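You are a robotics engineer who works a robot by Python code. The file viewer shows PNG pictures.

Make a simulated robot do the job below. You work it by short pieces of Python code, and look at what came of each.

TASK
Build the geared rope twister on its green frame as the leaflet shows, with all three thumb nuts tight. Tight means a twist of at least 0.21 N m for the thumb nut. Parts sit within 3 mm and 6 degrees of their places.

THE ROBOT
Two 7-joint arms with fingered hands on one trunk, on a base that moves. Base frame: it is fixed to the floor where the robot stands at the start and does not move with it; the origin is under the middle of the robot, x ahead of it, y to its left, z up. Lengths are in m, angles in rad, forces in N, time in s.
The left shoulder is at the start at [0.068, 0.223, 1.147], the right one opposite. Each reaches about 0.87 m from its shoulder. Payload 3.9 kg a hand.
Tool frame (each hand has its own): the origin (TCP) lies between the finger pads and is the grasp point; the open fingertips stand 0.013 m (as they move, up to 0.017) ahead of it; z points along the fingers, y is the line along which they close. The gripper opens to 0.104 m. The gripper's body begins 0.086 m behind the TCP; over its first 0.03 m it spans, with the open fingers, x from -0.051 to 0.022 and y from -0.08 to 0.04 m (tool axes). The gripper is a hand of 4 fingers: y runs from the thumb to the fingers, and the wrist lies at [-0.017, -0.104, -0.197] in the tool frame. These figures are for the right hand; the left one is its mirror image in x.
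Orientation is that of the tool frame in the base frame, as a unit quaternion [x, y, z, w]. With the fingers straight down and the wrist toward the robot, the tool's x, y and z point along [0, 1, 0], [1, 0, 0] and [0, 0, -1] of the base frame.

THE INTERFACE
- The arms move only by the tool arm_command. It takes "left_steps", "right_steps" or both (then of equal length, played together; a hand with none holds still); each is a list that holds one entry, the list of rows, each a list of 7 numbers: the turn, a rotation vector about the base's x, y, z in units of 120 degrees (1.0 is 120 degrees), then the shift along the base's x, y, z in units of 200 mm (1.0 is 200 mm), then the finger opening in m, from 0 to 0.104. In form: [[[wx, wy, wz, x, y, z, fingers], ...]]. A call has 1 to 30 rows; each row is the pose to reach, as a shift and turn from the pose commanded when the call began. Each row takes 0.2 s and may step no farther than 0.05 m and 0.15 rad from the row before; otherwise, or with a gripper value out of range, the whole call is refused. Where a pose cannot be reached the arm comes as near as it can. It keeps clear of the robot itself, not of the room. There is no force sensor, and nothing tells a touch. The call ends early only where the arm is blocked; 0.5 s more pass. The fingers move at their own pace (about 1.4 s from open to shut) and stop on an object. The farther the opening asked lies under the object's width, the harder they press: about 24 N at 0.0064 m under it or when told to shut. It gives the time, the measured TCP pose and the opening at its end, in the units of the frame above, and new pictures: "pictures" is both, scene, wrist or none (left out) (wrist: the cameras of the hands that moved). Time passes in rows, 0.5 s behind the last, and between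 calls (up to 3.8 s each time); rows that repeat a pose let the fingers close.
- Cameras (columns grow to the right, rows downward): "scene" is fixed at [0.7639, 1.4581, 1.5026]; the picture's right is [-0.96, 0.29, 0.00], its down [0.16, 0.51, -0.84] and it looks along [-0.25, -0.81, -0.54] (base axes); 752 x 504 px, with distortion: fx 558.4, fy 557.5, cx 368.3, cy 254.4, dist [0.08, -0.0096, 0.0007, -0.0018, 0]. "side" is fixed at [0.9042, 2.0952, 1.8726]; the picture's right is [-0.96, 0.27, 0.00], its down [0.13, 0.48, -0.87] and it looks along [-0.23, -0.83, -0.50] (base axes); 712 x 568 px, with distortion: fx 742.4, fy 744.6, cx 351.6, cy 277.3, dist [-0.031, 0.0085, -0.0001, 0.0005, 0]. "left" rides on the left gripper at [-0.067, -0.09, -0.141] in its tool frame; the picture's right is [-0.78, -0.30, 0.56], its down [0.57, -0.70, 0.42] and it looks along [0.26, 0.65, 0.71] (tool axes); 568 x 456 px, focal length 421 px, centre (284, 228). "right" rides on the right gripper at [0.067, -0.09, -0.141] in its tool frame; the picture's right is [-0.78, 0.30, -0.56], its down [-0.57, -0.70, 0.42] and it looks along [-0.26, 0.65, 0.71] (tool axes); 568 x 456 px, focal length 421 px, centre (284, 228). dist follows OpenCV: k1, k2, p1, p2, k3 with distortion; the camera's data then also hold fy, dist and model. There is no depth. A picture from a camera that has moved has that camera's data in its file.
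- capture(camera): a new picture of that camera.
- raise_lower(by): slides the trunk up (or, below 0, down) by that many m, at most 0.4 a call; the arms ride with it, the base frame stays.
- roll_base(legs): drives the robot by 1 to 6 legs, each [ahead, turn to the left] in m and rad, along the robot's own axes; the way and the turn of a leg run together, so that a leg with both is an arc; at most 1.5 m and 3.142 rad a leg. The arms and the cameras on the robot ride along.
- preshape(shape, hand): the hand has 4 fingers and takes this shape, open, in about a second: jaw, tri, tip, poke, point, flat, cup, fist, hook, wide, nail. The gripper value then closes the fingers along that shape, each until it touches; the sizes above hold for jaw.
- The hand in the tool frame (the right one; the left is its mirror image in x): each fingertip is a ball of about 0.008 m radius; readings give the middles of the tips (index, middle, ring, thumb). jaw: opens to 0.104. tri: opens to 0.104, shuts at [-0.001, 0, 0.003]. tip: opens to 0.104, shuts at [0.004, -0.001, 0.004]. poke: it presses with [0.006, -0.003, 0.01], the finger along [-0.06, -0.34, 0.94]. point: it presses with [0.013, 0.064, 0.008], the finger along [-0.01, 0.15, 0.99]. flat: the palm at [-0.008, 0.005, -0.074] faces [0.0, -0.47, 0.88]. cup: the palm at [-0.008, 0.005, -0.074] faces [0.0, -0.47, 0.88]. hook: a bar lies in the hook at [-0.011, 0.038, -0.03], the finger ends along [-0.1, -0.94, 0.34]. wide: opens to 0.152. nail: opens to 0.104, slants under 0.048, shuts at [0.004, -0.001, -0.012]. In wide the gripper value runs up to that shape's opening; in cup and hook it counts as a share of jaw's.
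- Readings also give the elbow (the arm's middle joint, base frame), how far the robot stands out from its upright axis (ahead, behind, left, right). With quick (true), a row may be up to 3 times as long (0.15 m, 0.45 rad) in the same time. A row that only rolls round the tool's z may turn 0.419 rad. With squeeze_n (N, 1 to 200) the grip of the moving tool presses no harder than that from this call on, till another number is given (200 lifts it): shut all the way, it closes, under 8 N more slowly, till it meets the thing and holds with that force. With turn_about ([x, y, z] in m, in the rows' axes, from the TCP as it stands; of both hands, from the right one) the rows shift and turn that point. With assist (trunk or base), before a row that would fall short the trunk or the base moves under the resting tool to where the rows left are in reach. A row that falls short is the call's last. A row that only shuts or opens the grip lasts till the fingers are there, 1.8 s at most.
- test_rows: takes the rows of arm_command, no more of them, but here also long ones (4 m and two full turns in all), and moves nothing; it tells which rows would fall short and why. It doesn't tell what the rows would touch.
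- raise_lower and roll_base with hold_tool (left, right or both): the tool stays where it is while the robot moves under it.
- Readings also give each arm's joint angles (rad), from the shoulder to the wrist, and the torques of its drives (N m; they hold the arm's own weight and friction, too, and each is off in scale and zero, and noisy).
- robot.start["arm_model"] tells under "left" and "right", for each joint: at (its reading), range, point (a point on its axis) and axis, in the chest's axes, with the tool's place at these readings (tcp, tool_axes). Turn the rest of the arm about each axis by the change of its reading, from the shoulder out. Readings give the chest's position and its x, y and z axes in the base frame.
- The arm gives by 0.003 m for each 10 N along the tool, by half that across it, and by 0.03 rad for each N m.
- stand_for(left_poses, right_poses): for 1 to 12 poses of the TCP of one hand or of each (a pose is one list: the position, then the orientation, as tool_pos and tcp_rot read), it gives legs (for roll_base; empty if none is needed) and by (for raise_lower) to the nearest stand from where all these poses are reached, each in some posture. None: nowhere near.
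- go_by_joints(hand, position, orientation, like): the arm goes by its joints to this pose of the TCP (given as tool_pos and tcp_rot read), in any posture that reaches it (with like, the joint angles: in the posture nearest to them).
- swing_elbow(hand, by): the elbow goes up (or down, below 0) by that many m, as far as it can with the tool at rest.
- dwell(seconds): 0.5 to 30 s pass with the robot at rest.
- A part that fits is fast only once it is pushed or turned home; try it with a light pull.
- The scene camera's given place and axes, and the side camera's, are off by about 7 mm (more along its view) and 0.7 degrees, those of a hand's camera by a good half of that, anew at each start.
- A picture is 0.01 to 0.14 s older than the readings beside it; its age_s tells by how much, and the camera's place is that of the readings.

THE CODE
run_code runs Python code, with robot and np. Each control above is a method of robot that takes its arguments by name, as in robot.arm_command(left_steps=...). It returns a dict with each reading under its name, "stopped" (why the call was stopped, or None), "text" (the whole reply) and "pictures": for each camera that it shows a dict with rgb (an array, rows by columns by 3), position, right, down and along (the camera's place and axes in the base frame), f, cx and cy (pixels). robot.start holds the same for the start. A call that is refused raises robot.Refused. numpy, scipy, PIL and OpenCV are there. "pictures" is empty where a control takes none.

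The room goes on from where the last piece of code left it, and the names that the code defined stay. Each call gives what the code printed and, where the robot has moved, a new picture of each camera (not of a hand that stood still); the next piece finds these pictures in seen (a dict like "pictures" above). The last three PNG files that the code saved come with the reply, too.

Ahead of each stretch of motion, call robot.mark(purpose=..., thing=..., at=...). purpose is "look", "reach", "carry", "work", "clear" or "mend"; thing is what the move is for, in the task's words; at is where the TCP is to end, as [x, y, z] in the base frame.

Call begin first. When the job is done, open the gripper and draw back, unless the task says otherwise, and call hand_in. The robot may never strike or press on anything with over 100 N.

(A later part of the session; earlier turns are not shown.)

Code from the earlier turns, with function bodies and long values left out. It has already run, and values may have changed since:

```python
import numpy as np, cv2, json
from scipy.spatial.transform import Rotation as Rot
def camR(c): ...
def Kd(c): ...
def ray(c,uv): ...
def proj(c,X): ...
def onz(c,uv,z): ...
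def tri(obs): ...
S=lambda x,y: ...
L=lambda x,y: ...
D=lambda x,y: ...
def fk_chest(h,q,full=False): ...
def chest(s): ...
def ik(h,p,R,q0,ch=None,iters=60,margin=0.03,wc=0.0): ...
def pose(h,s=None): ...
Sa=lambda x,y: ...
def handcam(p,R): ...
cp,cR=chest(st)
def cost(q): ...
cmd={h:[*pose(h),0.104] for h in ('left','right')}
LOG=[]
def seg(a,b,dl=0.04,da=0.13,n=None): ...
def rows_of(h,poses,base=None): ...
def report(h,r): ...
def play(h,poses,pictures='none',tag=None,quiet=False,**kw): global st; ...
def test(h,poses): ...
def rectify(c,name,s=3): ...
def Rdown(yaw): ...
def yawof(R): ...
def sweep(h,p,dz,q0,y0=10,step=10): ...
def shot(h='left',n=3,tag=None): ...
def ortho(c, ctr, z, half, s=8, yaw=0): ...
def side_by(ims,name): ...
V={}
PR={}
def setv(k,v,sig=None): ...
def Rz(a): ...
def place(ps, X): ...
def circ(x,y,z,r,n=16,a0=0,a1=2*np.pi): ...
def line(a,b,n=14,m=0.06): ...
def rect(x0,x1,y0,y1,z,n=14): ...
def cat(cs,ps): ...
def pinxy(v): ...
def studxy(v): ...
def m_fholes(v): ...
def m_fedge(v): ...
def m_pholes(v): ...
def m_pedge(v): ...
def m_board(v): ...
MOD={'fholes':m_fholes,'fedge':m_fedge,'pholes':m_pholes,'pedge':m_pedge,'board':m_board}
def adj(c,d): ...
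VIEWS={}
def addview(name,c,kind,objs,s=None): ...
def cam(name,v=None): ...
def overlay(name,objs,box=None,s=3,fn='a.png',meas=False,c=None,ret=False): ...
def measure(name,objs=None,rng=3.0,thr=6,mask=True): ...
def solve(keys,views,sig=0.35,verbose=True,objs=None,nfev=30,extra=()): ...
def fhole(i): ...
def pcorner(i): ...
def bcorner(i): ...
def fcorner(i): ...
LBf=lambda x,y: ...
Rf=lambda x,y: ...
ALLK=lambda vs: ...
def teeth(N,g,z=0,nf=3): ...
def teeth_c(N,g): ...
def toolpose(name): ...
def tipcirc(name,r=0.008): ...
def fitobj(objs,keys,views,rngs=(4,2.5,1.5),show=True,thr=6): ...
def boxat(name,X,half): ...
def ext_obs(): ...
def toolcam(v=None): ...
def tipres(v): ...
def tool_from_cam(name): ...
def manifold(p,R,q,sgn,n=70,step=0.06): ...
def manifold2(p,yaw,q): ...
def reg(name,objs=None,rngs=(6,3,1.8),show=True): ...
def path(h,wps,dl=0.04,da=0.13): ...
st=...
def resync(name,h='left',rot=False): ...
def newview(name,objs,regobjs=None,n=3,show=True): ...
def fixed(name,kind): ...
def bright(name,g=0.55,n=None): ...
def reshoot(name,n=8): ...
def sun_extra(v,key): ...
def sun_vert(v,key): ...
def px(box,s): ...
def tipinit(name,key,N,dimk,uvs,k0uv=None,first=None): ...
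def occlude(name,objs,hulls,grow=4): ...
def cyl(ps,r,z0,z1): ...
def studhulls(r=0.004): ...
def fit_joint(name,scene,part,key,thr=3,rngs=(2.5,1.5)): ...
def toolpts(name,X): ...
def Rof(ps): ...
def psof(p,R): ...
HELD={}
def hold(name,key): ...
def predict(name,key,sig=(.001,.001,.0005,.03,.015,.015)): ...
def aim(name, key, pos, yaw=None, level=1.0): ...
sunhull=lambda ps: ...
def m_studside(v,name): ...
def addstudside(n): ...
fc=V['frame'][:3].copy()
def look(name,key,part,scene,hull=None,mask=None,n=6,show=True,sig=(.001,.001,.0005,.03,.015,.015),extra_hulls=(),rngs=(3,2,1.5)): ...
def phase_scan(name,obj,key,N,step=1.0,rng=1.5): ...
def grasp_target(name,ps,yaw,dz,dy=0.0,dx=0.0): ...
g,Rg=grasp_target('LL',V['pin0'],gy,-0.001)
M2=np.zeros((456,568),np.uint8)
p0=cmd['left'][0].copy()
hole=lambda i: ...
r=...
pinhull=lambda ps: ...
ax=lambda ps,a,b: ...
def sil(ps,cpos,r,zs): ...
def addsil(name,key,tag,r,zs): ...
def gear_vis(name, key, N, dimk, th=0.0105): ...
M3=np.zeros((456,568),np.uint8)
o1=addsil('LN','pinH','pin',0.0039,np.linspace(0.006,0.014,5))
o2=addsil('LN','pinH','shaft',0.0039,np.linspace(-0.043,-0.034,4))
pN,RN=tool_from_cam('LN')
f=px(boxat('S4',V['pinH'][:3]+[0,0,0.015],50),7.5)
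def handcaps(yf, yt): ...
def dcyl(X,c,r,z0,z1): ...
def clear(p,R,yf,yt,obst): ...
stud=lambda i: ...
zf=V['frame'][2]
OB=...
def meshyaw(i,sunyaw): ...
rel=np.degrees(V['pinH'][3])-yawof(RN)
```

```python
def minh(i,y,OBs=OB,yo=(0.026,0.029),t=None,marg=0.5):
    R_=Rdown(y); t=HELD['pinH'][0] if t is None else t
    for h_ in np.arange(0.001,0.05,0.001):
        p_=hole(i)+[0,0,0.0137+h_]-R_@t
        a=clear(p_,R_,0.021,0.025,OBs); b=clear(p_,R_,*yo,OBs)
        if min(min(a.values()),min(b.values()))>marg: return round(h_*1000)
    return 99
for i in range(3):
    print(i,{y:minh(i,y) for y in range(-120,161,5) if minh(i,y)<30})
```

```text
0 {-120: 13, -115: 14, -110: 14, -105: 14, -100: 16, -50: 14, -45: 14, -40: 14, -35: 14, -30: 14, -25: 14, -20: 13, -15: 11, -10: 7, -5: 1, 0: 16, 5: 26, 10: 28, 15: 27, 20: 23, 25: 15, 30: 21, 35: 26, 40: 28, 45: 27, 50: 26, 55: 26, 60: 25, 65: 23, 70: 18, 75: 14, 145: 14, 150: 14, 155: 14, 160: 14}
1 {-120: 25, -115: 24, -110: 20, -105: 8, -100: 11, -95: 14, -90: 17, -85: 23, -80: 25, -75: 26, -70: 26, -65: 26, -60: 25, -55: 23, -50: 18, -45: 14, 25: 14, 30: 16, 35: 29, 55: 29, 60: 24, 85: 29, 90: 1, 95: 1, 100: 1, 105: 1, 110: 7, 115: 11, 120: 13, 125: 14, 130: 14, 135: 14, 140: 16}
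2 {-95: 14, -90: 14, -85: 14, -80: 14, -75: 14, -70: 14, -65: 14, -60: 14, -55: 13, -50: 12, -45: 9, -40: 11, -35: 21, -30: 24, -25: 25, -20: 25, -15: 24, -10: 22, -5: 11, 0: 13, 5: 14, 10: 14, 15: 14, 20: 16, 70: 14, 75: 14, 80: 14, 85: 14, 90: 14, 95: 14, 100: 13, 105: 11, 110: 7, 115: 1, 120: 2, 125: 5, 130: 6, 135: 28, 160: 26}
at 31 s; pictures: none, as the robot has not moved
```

```python
tH=HELD['pinH'][0]
def tcp_for(pos,yaw,key='pinH'): R_=Rdown(yaw); return np.array(pos)-R_@HELD[key][0],R_
a=tcp_for(hole(1)+[0.02,0.06,0.105],75); b=tcp_for(hole(1)+[0,0,0.066],94.1); c_=tcp_for(hole(1)+[0,0,0.02],94.1); d_=tcp_for(hole(1)+[0,0,0.018],106)
ps=path('left',[(*a,0),(*b,0),(*c_,0),(*d_,0)]); print(len(ps))
tr=robot.test_rows(left_steps=rows_of('left',ps)); print(tr['text'])
q=np.array(st['left_joint angles'])
for p_,R_,_ in ps:
    q,e=ik('left',p_,R_,q); pt=fk_chest('left',q,True)[2]+cp; print(q.round(2),round(e,4),pt[3].round(2),pt[5].round(2))
```

```text
15
every row is in reach
left fingertips at the last pose, as now bent (base frame): [[0.538, 0.298, 0.886], [0.519, 0.291, 0.886], [0.508, 0.261, 0.954], [0.542, 0.25, 0.887]]
[ 0.43  0.91 -0.03  1.72  0.57 -1.54  0.67] 0.0 [0.21 0.44 1.  ] [0.52 0.43 1.17]
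[ 0.43  0.88 -0.06  1.78  0.49 -1.63  0.82] 0.0 [0.21 0.43 1.  ] [0.51 0.4  1.17]
[ 0.44  0.86 -0.1   1.83  0.41 -1.73  0.96] 0.0 [0.21 0.43 0.99] [0.51 0.37 1.17]
[ 0.46  0.82 -0.15  1.86  0.34 -1.84  1.09] 0.0 [0.22 0.42 0.99] [0.51 0.34 1.17]
[ 0.49  0.78 -0.19  1.89  0.28 -1.95  1.21] 0.0 [0.23 0.41 0.98] [0.51 0.32 1.17]
[ 0.56  1.01 -0.4   1.95  0.53 -1.98  1.56] 0.0 [0.23 0.45 1.03] [0.51 0.29 1.17]
[ 0.74  1.2  -0.66  2.01  0.79 -1.97  1.88] 0.0 [0.23 0.46 1.09] [0.51 0.26 1.17]
[ 0.94  1.28 -0.9   2.04  0.97 -1.98  2.13] 0.0 [0.24 0.46 1.14] [0.51 0.24 1.17]
[ 1.11  1.28 -1.1   2.04  1.09 -1.98  2.34] 0.0 [0.26 0.46 1.16] [0.52 0.21 1.16]
[ 1.23  1.24 -1.25  2.03  1.21 -1.98  2.53] 0.0 [0.28 0.44 1.17] [0.52 0.19 1.15]
[ 1.34  1.19 -1.38  2.01  1.32 -1.97  2.71] 0.0 [0.29 0.43 1.18] [0.53 0.17 1.13]
[ 1.31  1.17 -1.41  2.    1.28 -1.93  2.72] 0.0 [0.29 0.43 1.18] [0.53 0.17 1.11]
[ 1.28  1.15 -1.43  1.98  1.25 -1.9   2.73] 0.0 [0.3  0.42 1.17] [0.53 0.17 1.09]
[ 1.28  1.12 -1.42  1.94  1.3  -1.93  2.81] 0.0 [0.3  0.42 1.16] [0.54 0.17 1.09]
[ 1.28  1.1  -1.4   1.89  1.36 -1.96  2.89] 0.0 [0.3  0.41 1.16] [0.55 0.17 1.09]
at 31 s; pictures: scene, side
```

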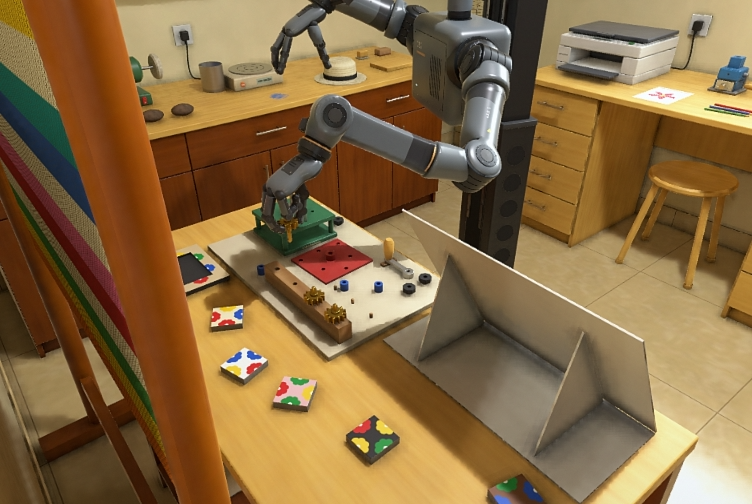

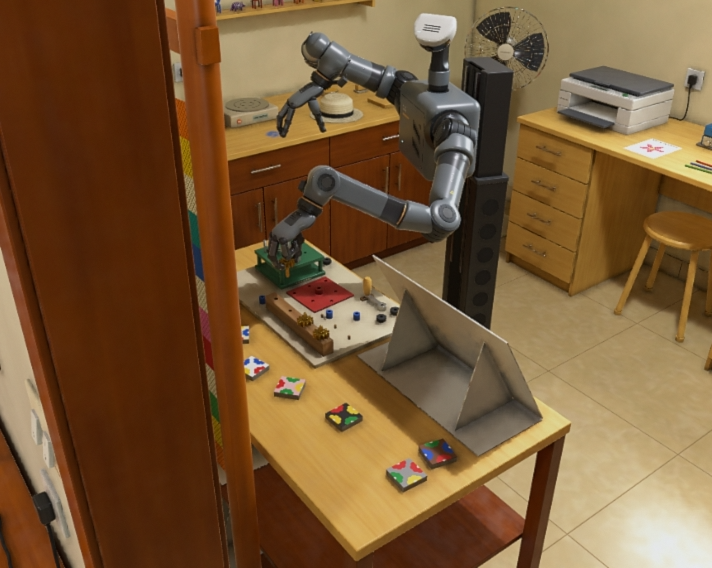

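```python
robot.mark(purpose='carry',thing='first pinion',at=[float(x) for x in hole(1)+[0,0,0.016]])
r=robot.raise_lower(by=0.12,hold_tool='left'); st=r; report('left',r); print(r['left_elbow'],r['right_tool_pos'])
cp=np.array(r['chest position']); cmd['right'][0]=np.array(r['right_tool_pos'])
a=tcp_for(hole(1)+[0.02,0.075,0.10],72); b=tcp_for(hole(1)+[0,0,0.075],94.1); c_=tcp_for(hole(1)+[0,0,0.058],94.1)
ps=path('left',[(*a,0),(*b,0),(*c_,0,1)],dl=0.035,da=0.12); print(len(ps))
tr=robot.test_rows(left_steps=rows_of('left',ps)); print(tr['text'])
q=np.array(st['left_joint angles'])
for p_,R_,_ in ps:
    q,e=ik('left',p_,R_,q); pt=fk_chest('left',q,True)[2]+cp; print(q.round(2),round(e,4),pt[3].round(2),pt[5].round(2))
```

```text
t=33.8 left pos [0.6244 0.4848 0.9677] err [-0.369  -0.0701 -1.3915] rot err [ 0.      0.     -0.0019] gap 0.0283 stopped None
   q [ 0.305  0.827 -0.079  1.557  0.543 -1.223  0.518] tau [14.28 10.44  8.37  5.85 -1.04  0.69  0.01] chest [0.0003, -0.0, 1.2665]
[0.1792, 0.4298, 1.0878] [0.4895, 0.0678, 1.2751]
13
every row is in reach
left fingertips at the last pose, as now bent (base frame): [[0.542, 0.296, 0.925], [0.522, 0.293, 0.925], [0.505, 0.266, 0.993], [0.536, 0.249, 0.926]]
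[ 0.29  0.8  -0.09  1.63  0.43 -1.3   0.68] 0.0 [0.18 0.42 1.08] [0.52 0.44 1.17]
[ 0.27  0.76 -0.12  1.68  0.34 -1.38  0.82] 0.0 [0.17 0.41 1.07] [0.51 0.41 1.17]
[ 0.27  0.72 -0.14  1.73  0.25 -1.47  0.95] 0.0 [0.18 0.41 1.06] [0.51 0.38 1.17]
[ 0.28  0.68 -0.17  1.76  0.17 -1.57  1.07] 0.0 [0.18 0.4  1.06] [0.51 0.35 1.17]
[ 0.29  0.64 -0.2   1.78  0.09 -1.67  1.18] 0.0 [0.18 0.38 1.05] [0.5  0.33 1.17]
[ 0.3   0.6  -0.23  1.8   0.03 -1.77  1.29] 0.0 [0.19 0.37 1.04] [0.5  0.3  1.17]
[ 0.32  0.55 -0.26  1.8  -0.03 -1.86  1.39] 0.0 [0.19 0.36 1.04] [0.5  0.28 1.17]
[ 0.34  0.5  -0.29  1.8  -0.08 -1.96  1.48] 0.0 [0.2  0.35 1.03] [0.51 0.26 1.17]
[ 0.35  0.19 -0.14  1.71 -0.43 -1.95  1.35] 0.0 [0.2  0.27 1.01] [0.51 0.23 1.16]
[ 0.36  0.08 -0.11  1.66 -0.56 -1.98  1.4 ] 0.0 [0.21 0.23 1.01] [0.52 0.21 1.16]
[ 0.38 -0.05 -0.05  1.6  -0.71 -1.97  1.44] 0.0 [0.21 0.2  1.01] [0.52 0.19 1.15]
[ 0.41 -0.16  0.    1.55 -0.83 -1.98  1.5 ] 0.0 [0.21 0.17 1.01] [0.53 0.17 1.14]
[ 0.38 -0.16 -0.    1.52 -0.83 -1.94  1.53] 0.0 [0.2  0.17 1.01] [0.53 0.17 1.13]
at 34 s; pictures: scene, right, side
```

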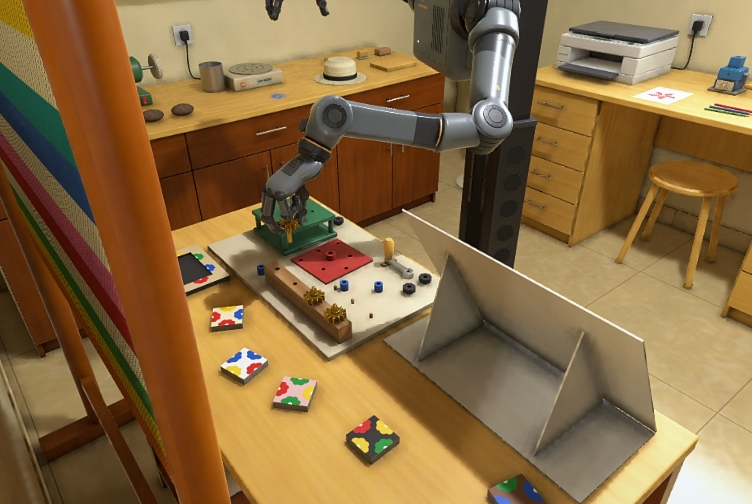

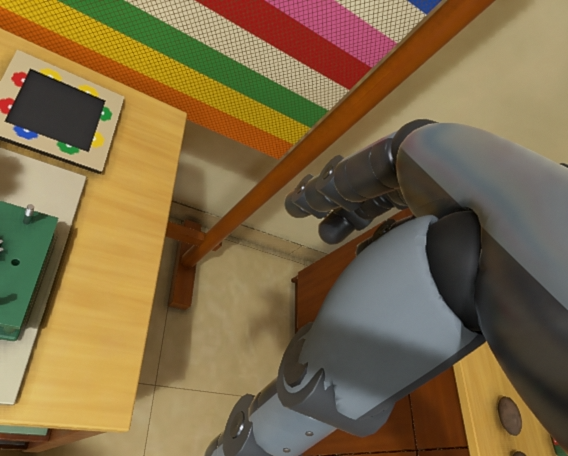

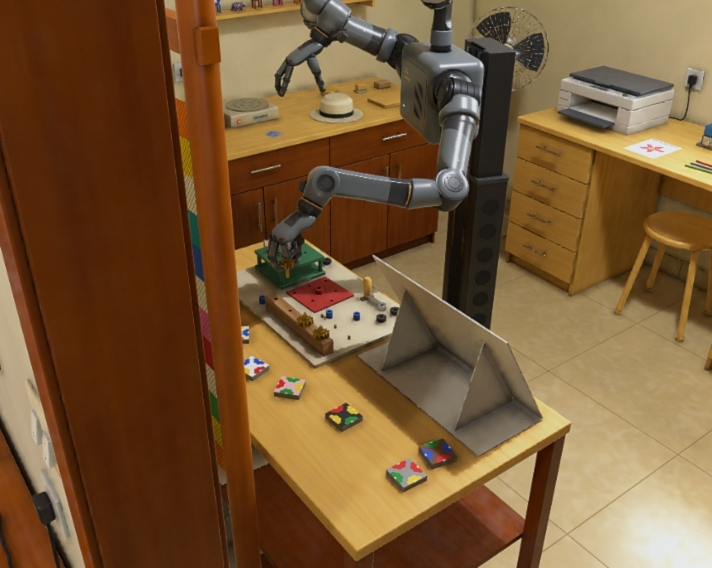

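```python
a=tcp_for(hole(1)+[0.012,0.075,0.105],70); b=tcp_for(hole(1)+[0,0.005,0.09],92); c_=tcp_for(hole(1)+[0,0,0.058],94.1)
ps=path('left',[(*a,0),(*b,0),(*c_,0,2)],dl=0.035,da=0.12)
tr=robot.test_rows(left_steps=rows_of('left',ps)); print(tr['text'])
assert tr['text'].startswith('every')
r=play('left',ps); print(r['left_fingertips'],r['left_elbow'])
sunobs=lambda: [sunhull(V['sunF']),cyl(V['sunF'],0.005,0,0.043)]
look('LO','pinH',None,['fholes','fedge','pedge','studs','ss'],pinhull,M3,extra_hulls=sunobs())
overlay('LO',['pinH','fholes','fedge','pedge','studs','sunF'],(200,0,568,456),2.6,'a.png',c=bright('LO',0.6))
```

```text
every row is in reach
left fingertips at the last pose, as now bent (base frame): [[0.542, 0.296, 0.925], [0.522, 0.293, 0.925], [0.505, 0.266, 0.993], [0.536, 0.249, 0.926]]
t=37.1 left pos [0.5342 0.2753 0.9293] err [-0.9162  0.9931 -0.748 ] rot err [ 0.0021 -0.0019 -0.0015] gap 0.0001 stopped None
   q [ 0.368 -0.059 -0.103  1.541 -0.695 -2.002  1.6  ] tau [12.9  -0.89  0.35  7.12 -1.15  0.16 -0.02] chest [0.0007, 0.0007, 1.2677]
[[-0.0068, 0.0041, 0.0047], [0.0105, 0.001, 0.0022], [0.0297, -0.0055, -0.0637], [-0.0002, -0.0054, 0.0022]] [0.2027, 0.1931, 1.0058]
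LO/fholes:41,0.27 LO/fedge:31,0.39 LO/pedge:30,0.20 LO/studs:12,0.31 LO/ss_LO:12,0.53
   d_LO [ 1.15 -1.15  0.48 -0.78 -3.04  1.34] +- [0.23 0.21 0.18 0.76 0.91 1.02]
LO tool [535.5045 274.8898 929.8006] err [ 0.3883  0.5829 -0.2475] rot [ 0.0032 -0.0049 -0.005 ]
at 37 s; pictures: scene, left, side, a.png
```

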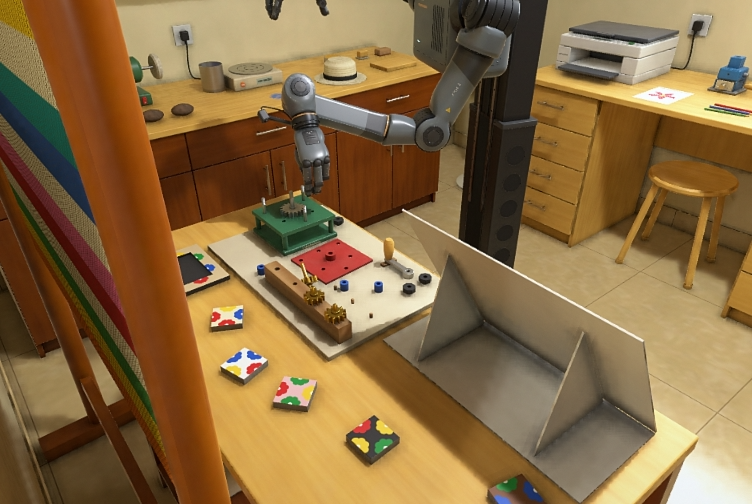

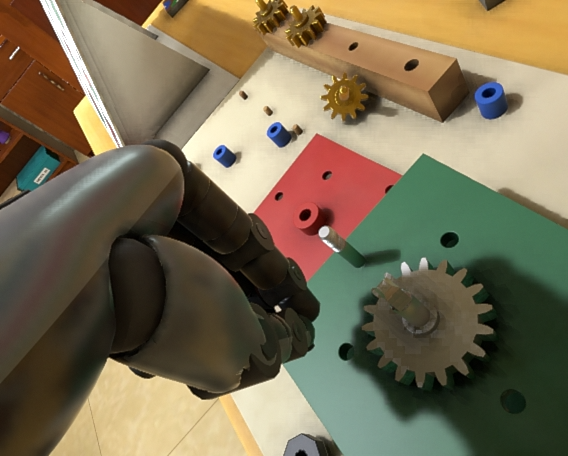

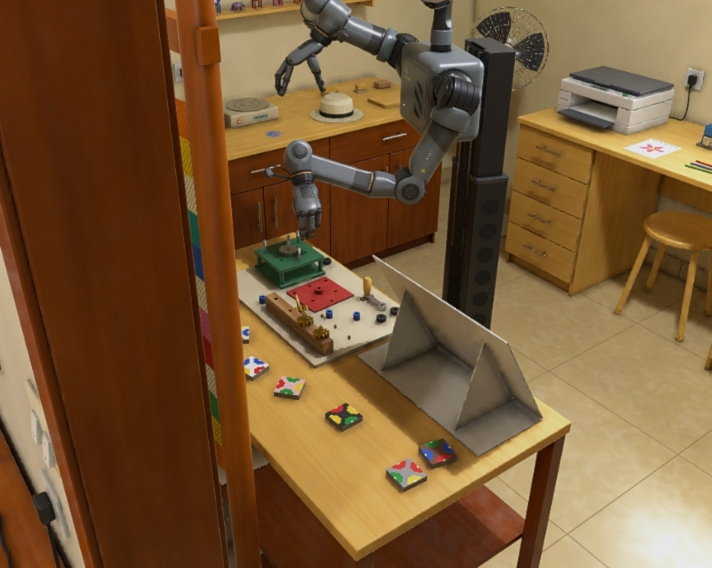

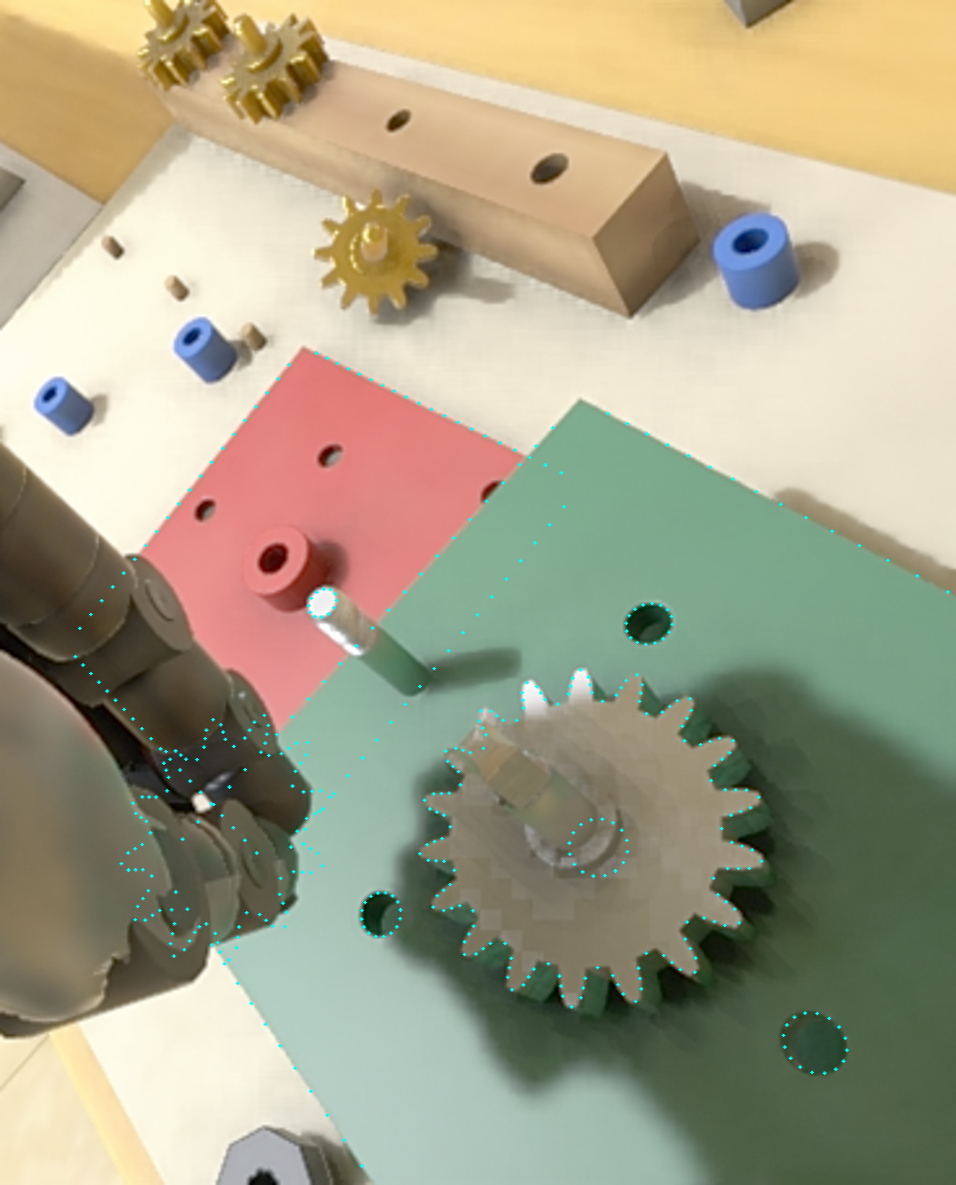

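```python
fixed('S5','S'); fixed('D5','D')
X=np.array([0.60,0.49,0.83])
side_by([overlay(n,[],boxat(n,X,40),9,c=bright(n,0.8),ret=True) for n in ('S5','D5')],'a.png')
overlay('LO',[],(290,45,410,165),9,'b.png')
print(boxat('S5',X,40),boxat('D5',X,40))
print(LOG[-1][3]['text'])
```

```text
(265, 238, 345, 318) (258, 267, 338, 347)
time: 37.1
left_tool_pos: [0.5342, 0.2753, 0.9293]
left_tcp_rot: [-0.035, 0.999, 0.001, 0.001]
left_finger_gap: 0.0001
left_shape: tri
left_fingertips: [[-0.0068, 0.0041, 0.0047], [0.0105, 0.001, 0.0022], [0.0297, -0.0055, -0.0637], [-0.0002, -0.0054, 0.0022]]
left_joint angles: [0.368, -0.059, -0.103, 1.541, -0.695, -2.002, 1.6]
left_joint torques: [12.9, -0.89, 0.35, 7.12, -1.15, 0.16, -0.02]
left_elbow: [0.2027, 0.1931, 1.0058]
right_tool_pos: [0.4885, 0.0684, 1.2757]
right_tcp_rot: [0.707, 0.707, 0.0, 0.0]
right_finger_gap: 0.1039
right_shape: jaw
right_fingertips: [[0.0124, 0.0594, 0.0033], [-0.011, 0.0597, 0.004], [-0.0353, 0.0602, 0.0004], [-0.0002, -0.0596, 0.001]]
right_joint angles: [1.843, 0.733, -1.073, 1.644, -1.808, 1.689, -1.869]
right_joint torques: [9.4, 4.22, 8.07, -2.94, -0.13, -0.17, 0.16]
right_elbow: [0.35, -0.2809, 1.4053]
left joints allow a turn about the tool's z of: [5.411, 0.0]
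trunk travel left (down, up): [-0.72, 0.22]
robot x, y, heading: [0.003, -0.002, 0.005]
stands out: [0.627, 0.235, 0.319, 0.348]
chest position: [0.0007, 0.0007, 1.2677]
chest axes: [[1.0, 0.0001, -0.0002], [-0.0001, 1.0, 0.0001], [0.0002, -0.0001, 1.0]]
at 37 s; pictures: a.png, b.png
```

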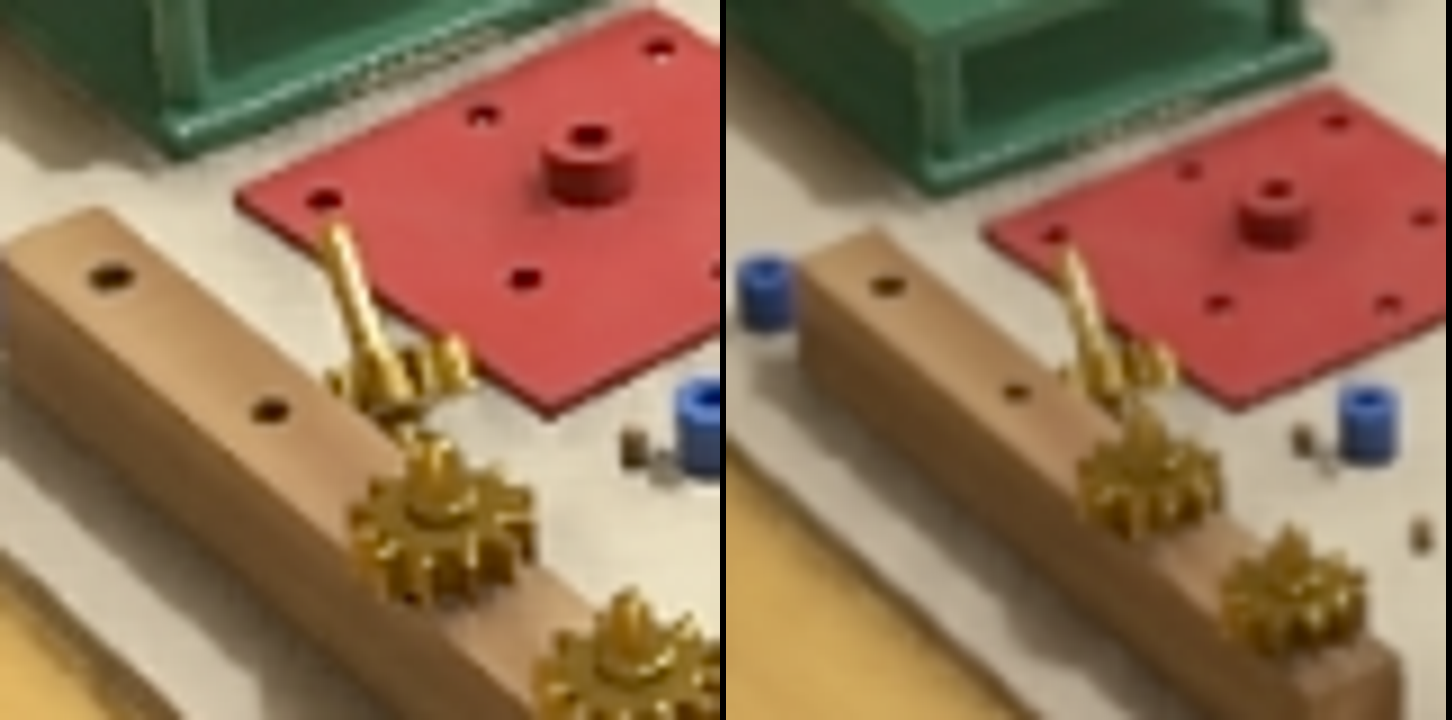

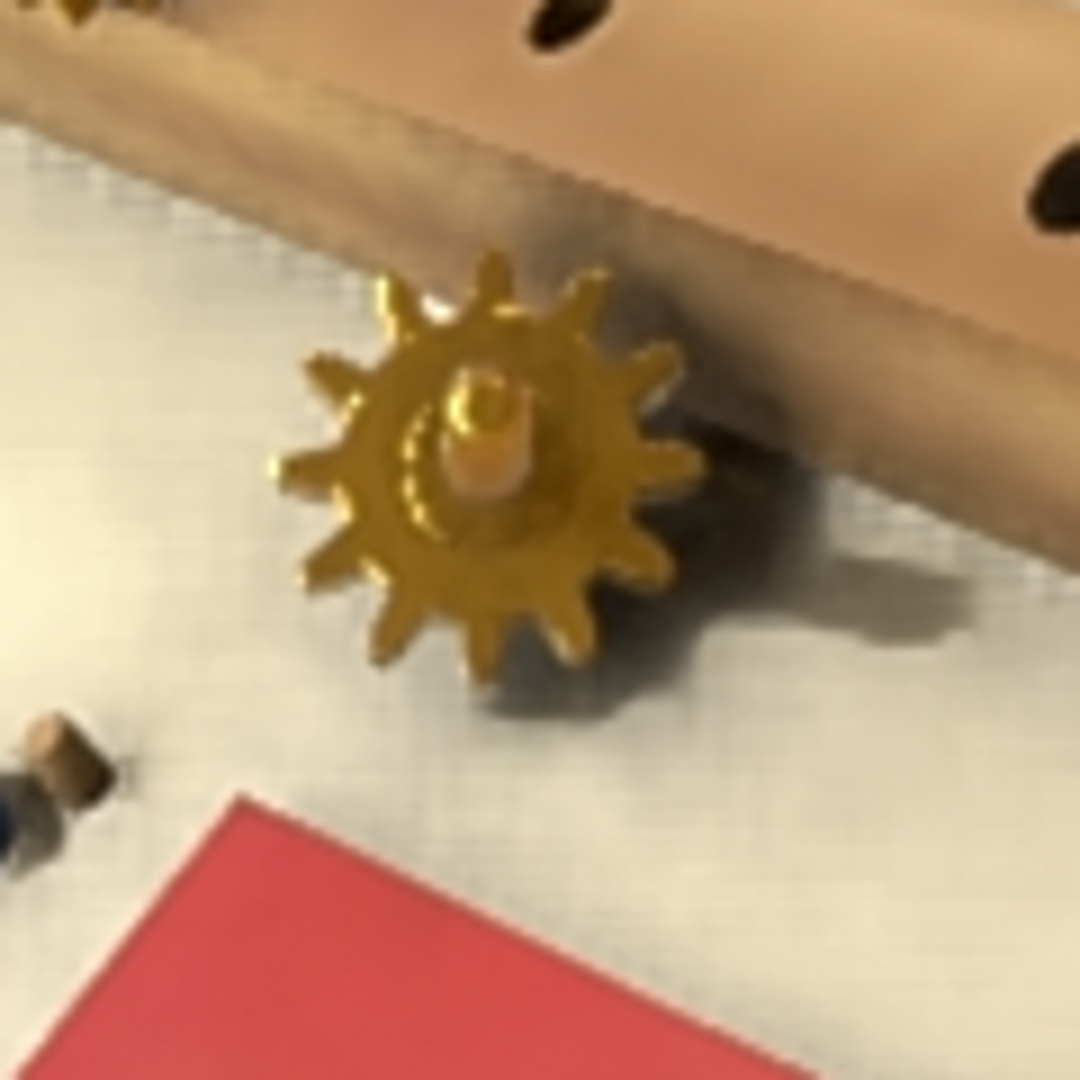

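```python
fs=px((265,238),9); fd=px((258,267),9); fl=px((290,45),9)
tip,e=tri([(cam('S5'),fs(331,222)),(cam('D5'),fd(1070-726,248)),(cam('LO'),fl(486,398))]); print('tip',tip,e)
# pose as position + rotation vector
def placeR(ps,X): return np.asarray(X)@Rot.from_rotvec(ps[3:]).as_matrix().T+ps[:3]
def catR(cs,ps):
    X=np.vstack([c[0] for c in cs]);T=np.vstack([c[1] for c in cs]); W=placeR(ps,X); return W,placeR(ps,X+T)-W
o,r_=ray(cam('LO'),fl(489,468)); cb=o+r_*((tip-o)@r_+0.037); d=(tip-cb)/np.linalg.norm(tip-cb); print(cb,d)
z=-d; x=np.cross([0,0,1.],z);x/=np.linalg.norm(x); R0=np.c_[x,np.cross(z,x),z]
setv('pinX',[*(cb-d*0.0105),*Rot.from_matrix(R0).as_rotvec()])
MOD['pinXb']=lambda v: catR([(teeth_c(12,v['gdim'])[0][0]-[0,0,0.0105],teeth_c(12,v['gdim'])[0][1])],v['pinX'])
tipsX=lambda v: placeR(v['pinX'],[Rz(np.pi*k/6)@(v['gdim'][0],0,-0.0105) for k in range(12)])
uvs=np.array([fl(*u) for u in [(495,250),(603,272),(678,352),(703,465),(668,580),(585,660),(482,685),(378,662),(302,582),(272,468),(307,360),(385,276)]])
u=proj(cam('LO'),tipsX(V)); ids=[np.linalg.norm(u-uvs[0],axis=1).argmin()]; sg=1 if np.linalg.norm(u[(ids[0]+1)%12]-uvs[1])<np.linalg.norm(u[(ids[0]-1)%12]-uvs[1]) else -1
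ids=[(ids[0]+sg*i)%12 for i in range(12)]
VIEWS['LO']['pts']['xt']=(lambda v:tipsX(v)[ids],uvs,0.6)
tp=lambda v: placeR(v['pinX'],[(0,0,-0.048)])
VIEWS['LO']['pts']['xs']=(tp,fl(486,398),0.7); VIEWS['S5']['pts']['xs']=(tp,fs(331,222),0.7); VIEWS['D5']['pts']['xs']=(tp,fd(1070-726,248),0.7)
solve(['pinX'],['LO','S5','D5'],objs=['xt','xs'])
fitobj(['pinXb','xs'][:1],[],[],rngs=())
measure('LO',['pinXb'],rng=1.5); solve(['pinX'],['LO','S5','D5'],objs=['pinXb','xs'])
RX=Rot.from_rotvec(V['pinX'][3:]).as_matrix(); d=-RX[:,2]; print('shaft dir',d,'elev',np.degrees(np.arcsin(d[2])),'az',np.degrees(np.arctan2(d[1],d[0])))
allp=lambda: np.vstack([tipsX(V),tipsX(V)-d*0.0105,placeR(V['pinX'],[(0,0,z) for z in np.arange(-0.048,0.0195,0.0067)])])
print('lowest tooth',(tipsX(V)-d*0.0105)[:,2].round(4),'pin tip',placeR(V['pinX'],[(0,0,0.019)]),'shaft tip',tp(V))
side_by([overlay(n,[allp()],boxat(n,X,25),11,c=bright(n,0.8),ret=True) for n in ('S5','D5')]+[overlay('LO',[allp()],(310,60,380,130),7.8,ret=True)],'a.png')
```

```text
tip [0.6029 0.4705 0.8591] [0.0003, 0.001, 0.0008]
[0.5996 0.4962 0.8322] [ 0.0876 -0.6878  0.7206]
LO/xt:24,0.33 LO/xs:2,0.34 S5/xs:2,0.14 D5/xs:2,0.56
   pinX [  598.32   503.24   824.95   -71.68 -2790.26 -1121.89] +- [ 0.22  0.88  0.71 13.31 13.93 20.56]
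LO/pinXb:96,0.45 LO/xs:2,0.30 S5/xs:2,0.27 D5/xs:2,0.54
   pinX [  598.46   503.74   824.26   -65.71 -2801.32 -1109.98] +- [ 0.18  0.87  0.7  10.91 13.4  20.11]
shaft dir [ 0.1023 -0.6846  0.7217] elev 46.19483618128572 az -81.49753545369559
lowest tooth [0.827  0.8336 0.8377 0.8382 0.835  0.8288 0.8215 0.8149 0.8108 0.8103 0.8136 0.8197] pin tip [[0.5965 0.5167 0.8105]] shaft tip [[0.6034 0.4709 0.8589]]
at 37 s; pictures: a.png
```

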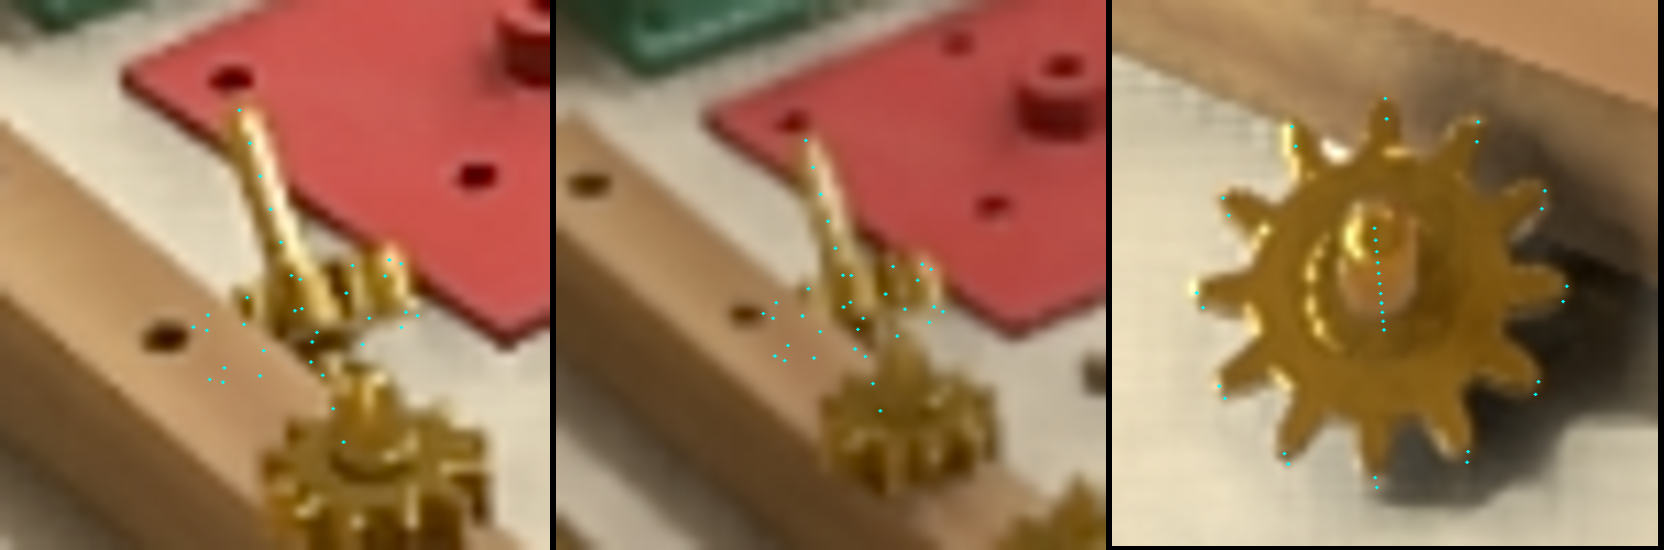

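```python
gp=placeR(V['pinX'],[(0,0,-0.037)])[0]; print(gp)
robot.mark(purpose='mend',thing='fallen pinion',at=[float(x) for x in gp])
p0=cmd['left'][0].copy()
ps=path('left',[(p0+[0,0.01,0.03],Rdown(88),0.01,1),(np.array([0.57,0.39,0.965]),Rdown(42),0.04),(gp+[0,-0.004,0.075],Rdown(8.5),0.06)],da=0.14)
r=play('left',ps)
r=robot.preshape(shape='tip',hand='left'); st=r; cmd['left'][2]=0.104; print(r['left_fingertips'],r['left_elbow'],r['left_finger_gap'])
r=play('left',path('left',[(gp+[0,0,0.035],Rdown(8.5),0.03,4)])); print(r['left_fingertips'])
look('LP',None,None,['board','tile','pedge'],mask=M3)
overlay('LP',[allp(),'pedge','tile',toolpts('LP',r['left_fingertips'])],(200,150,568,456),3.4,'a.png',c=bright('LP',0.7))
```

```text
[0.6022 0.4784 0.851 ]
t=40.1 left pos [0.6021 0.4736 0.9249] err [-0.1483 -0.8109 -1.0636] rot err [-0.003   0.0026 -0.0011] gap 0.0575 stopped None
   q [ 0.248  0.553  0.162  1.559  0.476 -1.237  0.072] tau [12.02  8.09  5.17  7.04 -0.83  0.77  0.05] chest [-0.0004, -0.0016, 1.2664]
[[-0.0118, 0.0546, 0.0042], [0.0106, -0.0027, -0.0439], [0.0299, -0.0072, -0.0538], [0.0, -0.0595, 0.0008]] [0.1726, 0.3727, 1.0383] 0.0954
t=42.4 left pos [0.6018 0.4763 0.8852] err [-0.4483 -2.1109 -0.7636] rot err [-0.003   0.0026 -0.0011] gap 0.0433 stopped None
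   q [ 0.232  0.529  0.143  1.478  0.464 -1.14   0.049] tau [12.34  7.88  5.09  6.97 -0.79  0.77 -0.02] chest [0.0005, -0.0001, 1.2675]
[[-0.0094, 0.0254, 0.0045], [0.0113, -0.0034, -0.0449], [0.0299, -0.0072, -0.0538], [0.0003, -0.0334, 0.0029]]
LP/board:28,0.16 LP/tile:12,0.14 LP/pedge:22,0.12
   d_LP [ 0.1  -0.53  0.42  0.08 -1.09  0.28] +- [0.4  0.32 0.27 1.   1.24 0.89]
LP tool [602.0749 477.9254 885.6358] err [-0.1734 -0.4854 -0.3278] rot [-0.0015  0.0013  0.0002]
at 43 s; pictures: scene, left, side, a.png
```

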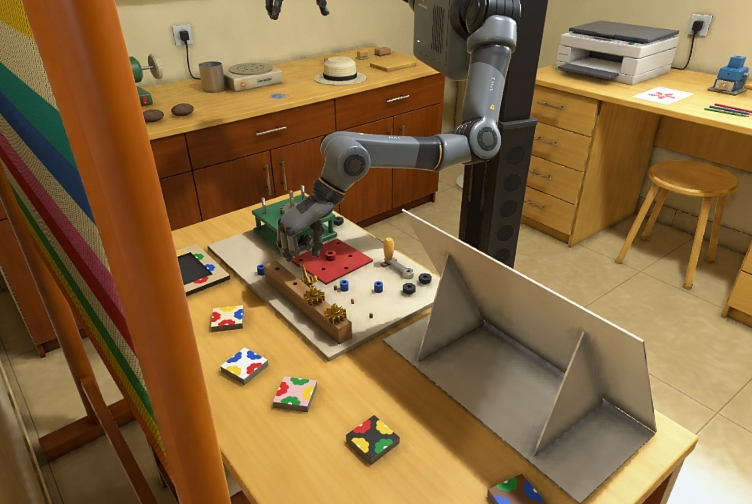

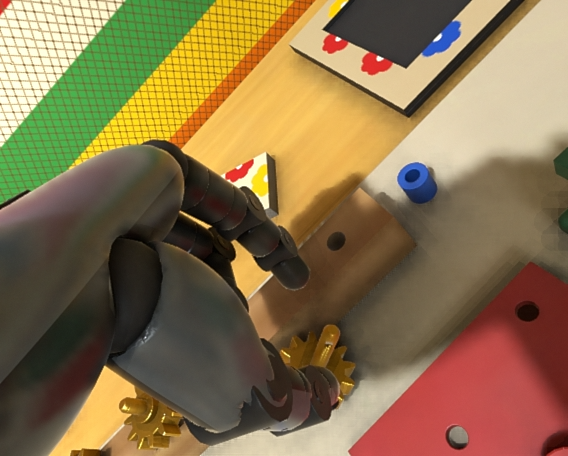

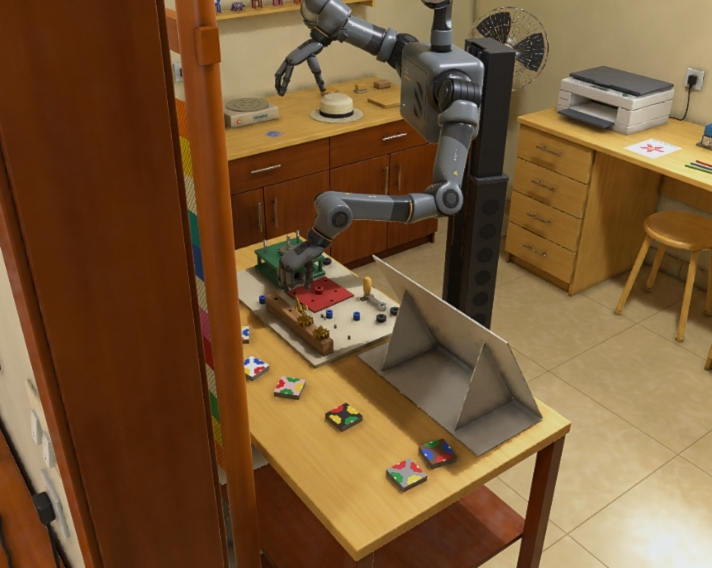

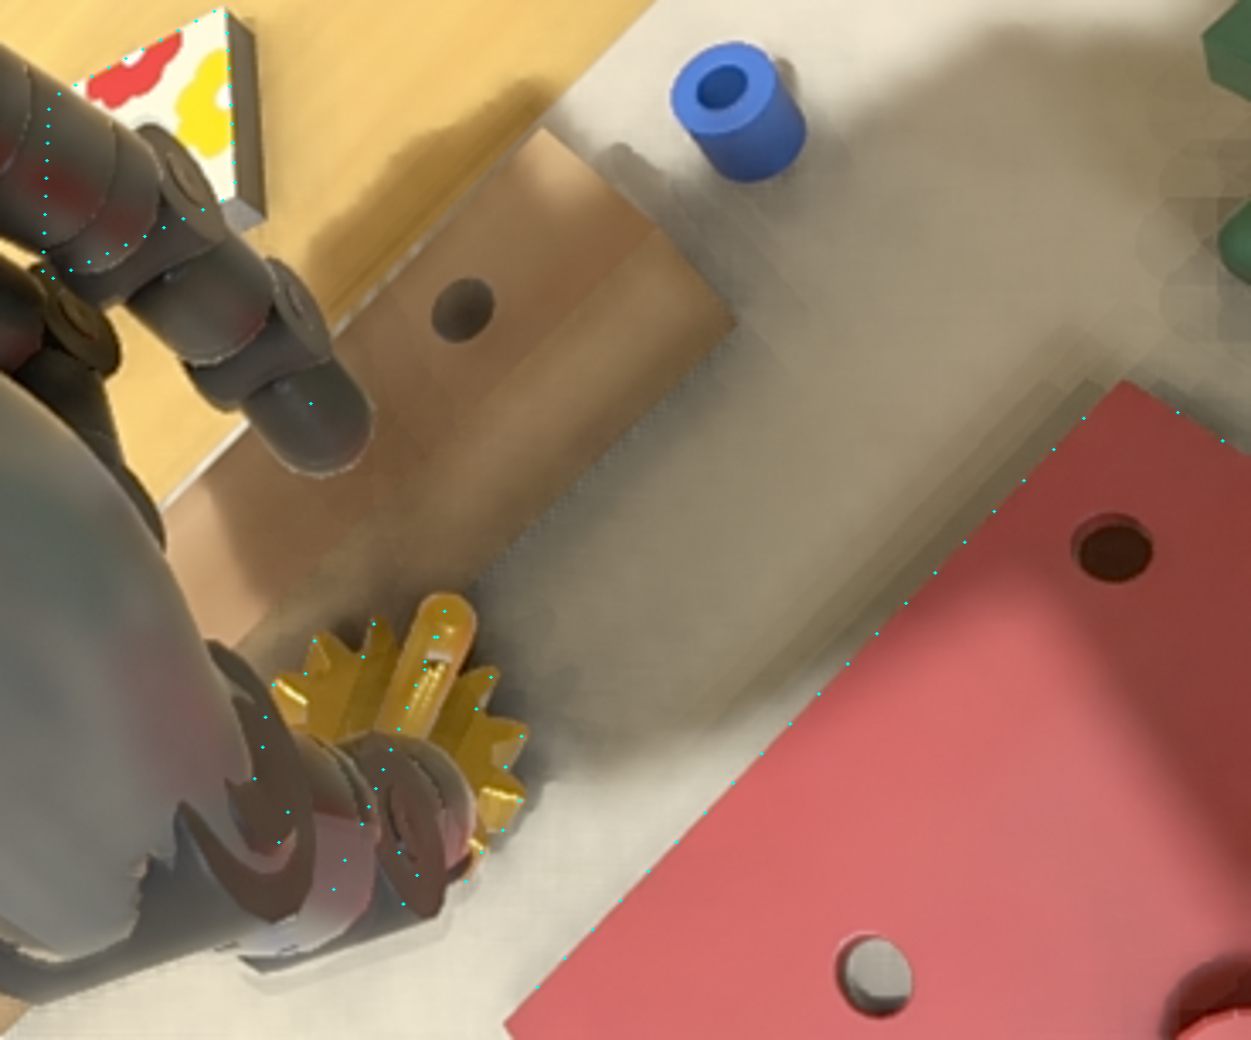

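```python
rr=robot.capture(camera='left'); print(rr.get('left_fingertips'),rr.get('left_finger_gap'))
VIEWS['LP']['pts']['xs']=(tp,px((200,150),3.4)(447,607),0.7)
MOD['pinXt']=lambda v: catR(teeth_c(12,v['gdim']),v['pinX'])
def silR(ps,cpos,r,zs):
    Rr=Rot.from_rotvec(ps[3:]).as_matrix(); c=Rr.T@(np.array(cpos)-ps[:3]); D_=np.hypot(c[0],c[1]); d=-c[:2]/D_; X=[]
    for sg in (1,-1):
        o=r*(sg*np.array([-d[1],d[0]])*np.sqrt(1-(r/D_)**2)-d*r/D_); X+=[(o[0],o[1],z) for z in zs]
    return np.array(X),np.tile([0,0,1.],(len(X),1))
MOD['shX_LP']=lambda v: catR([silR(v['pinX'],cam('LP')['position'],0.0039,np.linspace(-0.043,-0.028,6))],v['pinX'])
M4=np.zeros((456,568),np.uint8); cv2.fillPoly(M4,[np.array([(0,195),(150,132),(245,160),(315,270),(295,295),(255,290),(275,345),(292,366),(325,364),(343,385),(335,425),(250,456),(0,456)])],1); VIEWS['LP']['mask']=M4
measure('LP',['shX_LP','pinXb'],rng=2,thr=3); solve(['pinX'],['LO','S5','D5','LP'],objs=['pinXb','xs','shX_LP'])
gp=placeR(V['pinX'],[(0,0,-0.038)])[0]; RX=Rot.from_rotvec(V['pinX'][3:]).as_matrix(); d=-RX[:,2]; az=np.degrees(np.arctan2(d[1],d[0])); print(gp,az,np.degrees(np.arcsin(d[2])))
Rg=Rdown(az+90+16); mid=np.array([-0.0037,-0.0015,0.0035])
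p,R=tool_from_cam('LP'); g=cmd['left'][0]+(gp-Rg@mid-p)
r=play('left',path('left',[(g+[0,0,0.016],Rg,0.022,2),(g,Rg,0.022,2)])); print(r['left_fingertips'])
look('LQ',None,None,['board','tile','pedge'],mask=M4)
p,R=tool_from_cam('LQ'); print('grip pt in tool',R.T@(gp-p)*1000)
overlay('LQ',[allp(),toolpts('LQ',r['left_fingertips'])],(220,230,400,410),6,'a.png',c=bright('LQ',0.7))
fixed('S6','S'); fixed('D6','D')
side_by([overlay(n,[gp,toolpts('LQ',r['left_fingertips'])],boxat(n,gp,25),14,c=bright(n,0.7),ret=True) for n in ('S6','D6')],'b.png')
```

```text
None None
LO/pinXb:96,0.54 LO/xs:2,0.64 S5/xs:2,0.42 D5/xs:2,0.77 LP/shX_LP:11,0.34 LP/pinXb:36,0.94 LP/xs:2,0.60
   pinX [  598.55   502.4    825.24   -66.29 -2807.82 -1112.75] +- [0.12 0.17 0.19 7.26 7.67 7.16]
[0.6022 0.4764 0.8527] -82.04487802646425 46.25100783035104
t=43.8 left pos [0.6017 0.4791 0.8558] err [-0.5304 -1.7565 -0.7189] rot err [0.0055 0.0012 0.0022] gap 0.0214 stopped None
   q [ 0.234  0.431  0.127  1.419  0.187 -1.094  0.347] tau [12.04  7.35  4.03  7.7  -0.92  0.71 -0.02] chest [0.0004, -0.0001, 1.2675]
[[-0.0077, 0.0169, 0.0045], [0.0115, -0.0041, -0.0457], [0.0299, -0.0072, -0.0538], [0.0001, -0.0185, 0.0035]]
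LQ/tile:31,0.74 LQ/pedge:12,0.29 LQ/board:2,0.01
   d_LQ [-0.28  0.61 -2.15 -2.64  2.4   0.59] +- [0.43 0.37 0.27 1.38 1.31 1.66]
LQ tool [599.2227 478.1215 857.3029] err [-3.0077 -2.735   0.784 ] rot [0.0052 0.0004 0.0027]
grip pt in tool [-2.8227  1.9879  4.6016]
at 44 s; pictures: scene, left, side, a.png, b.png
```

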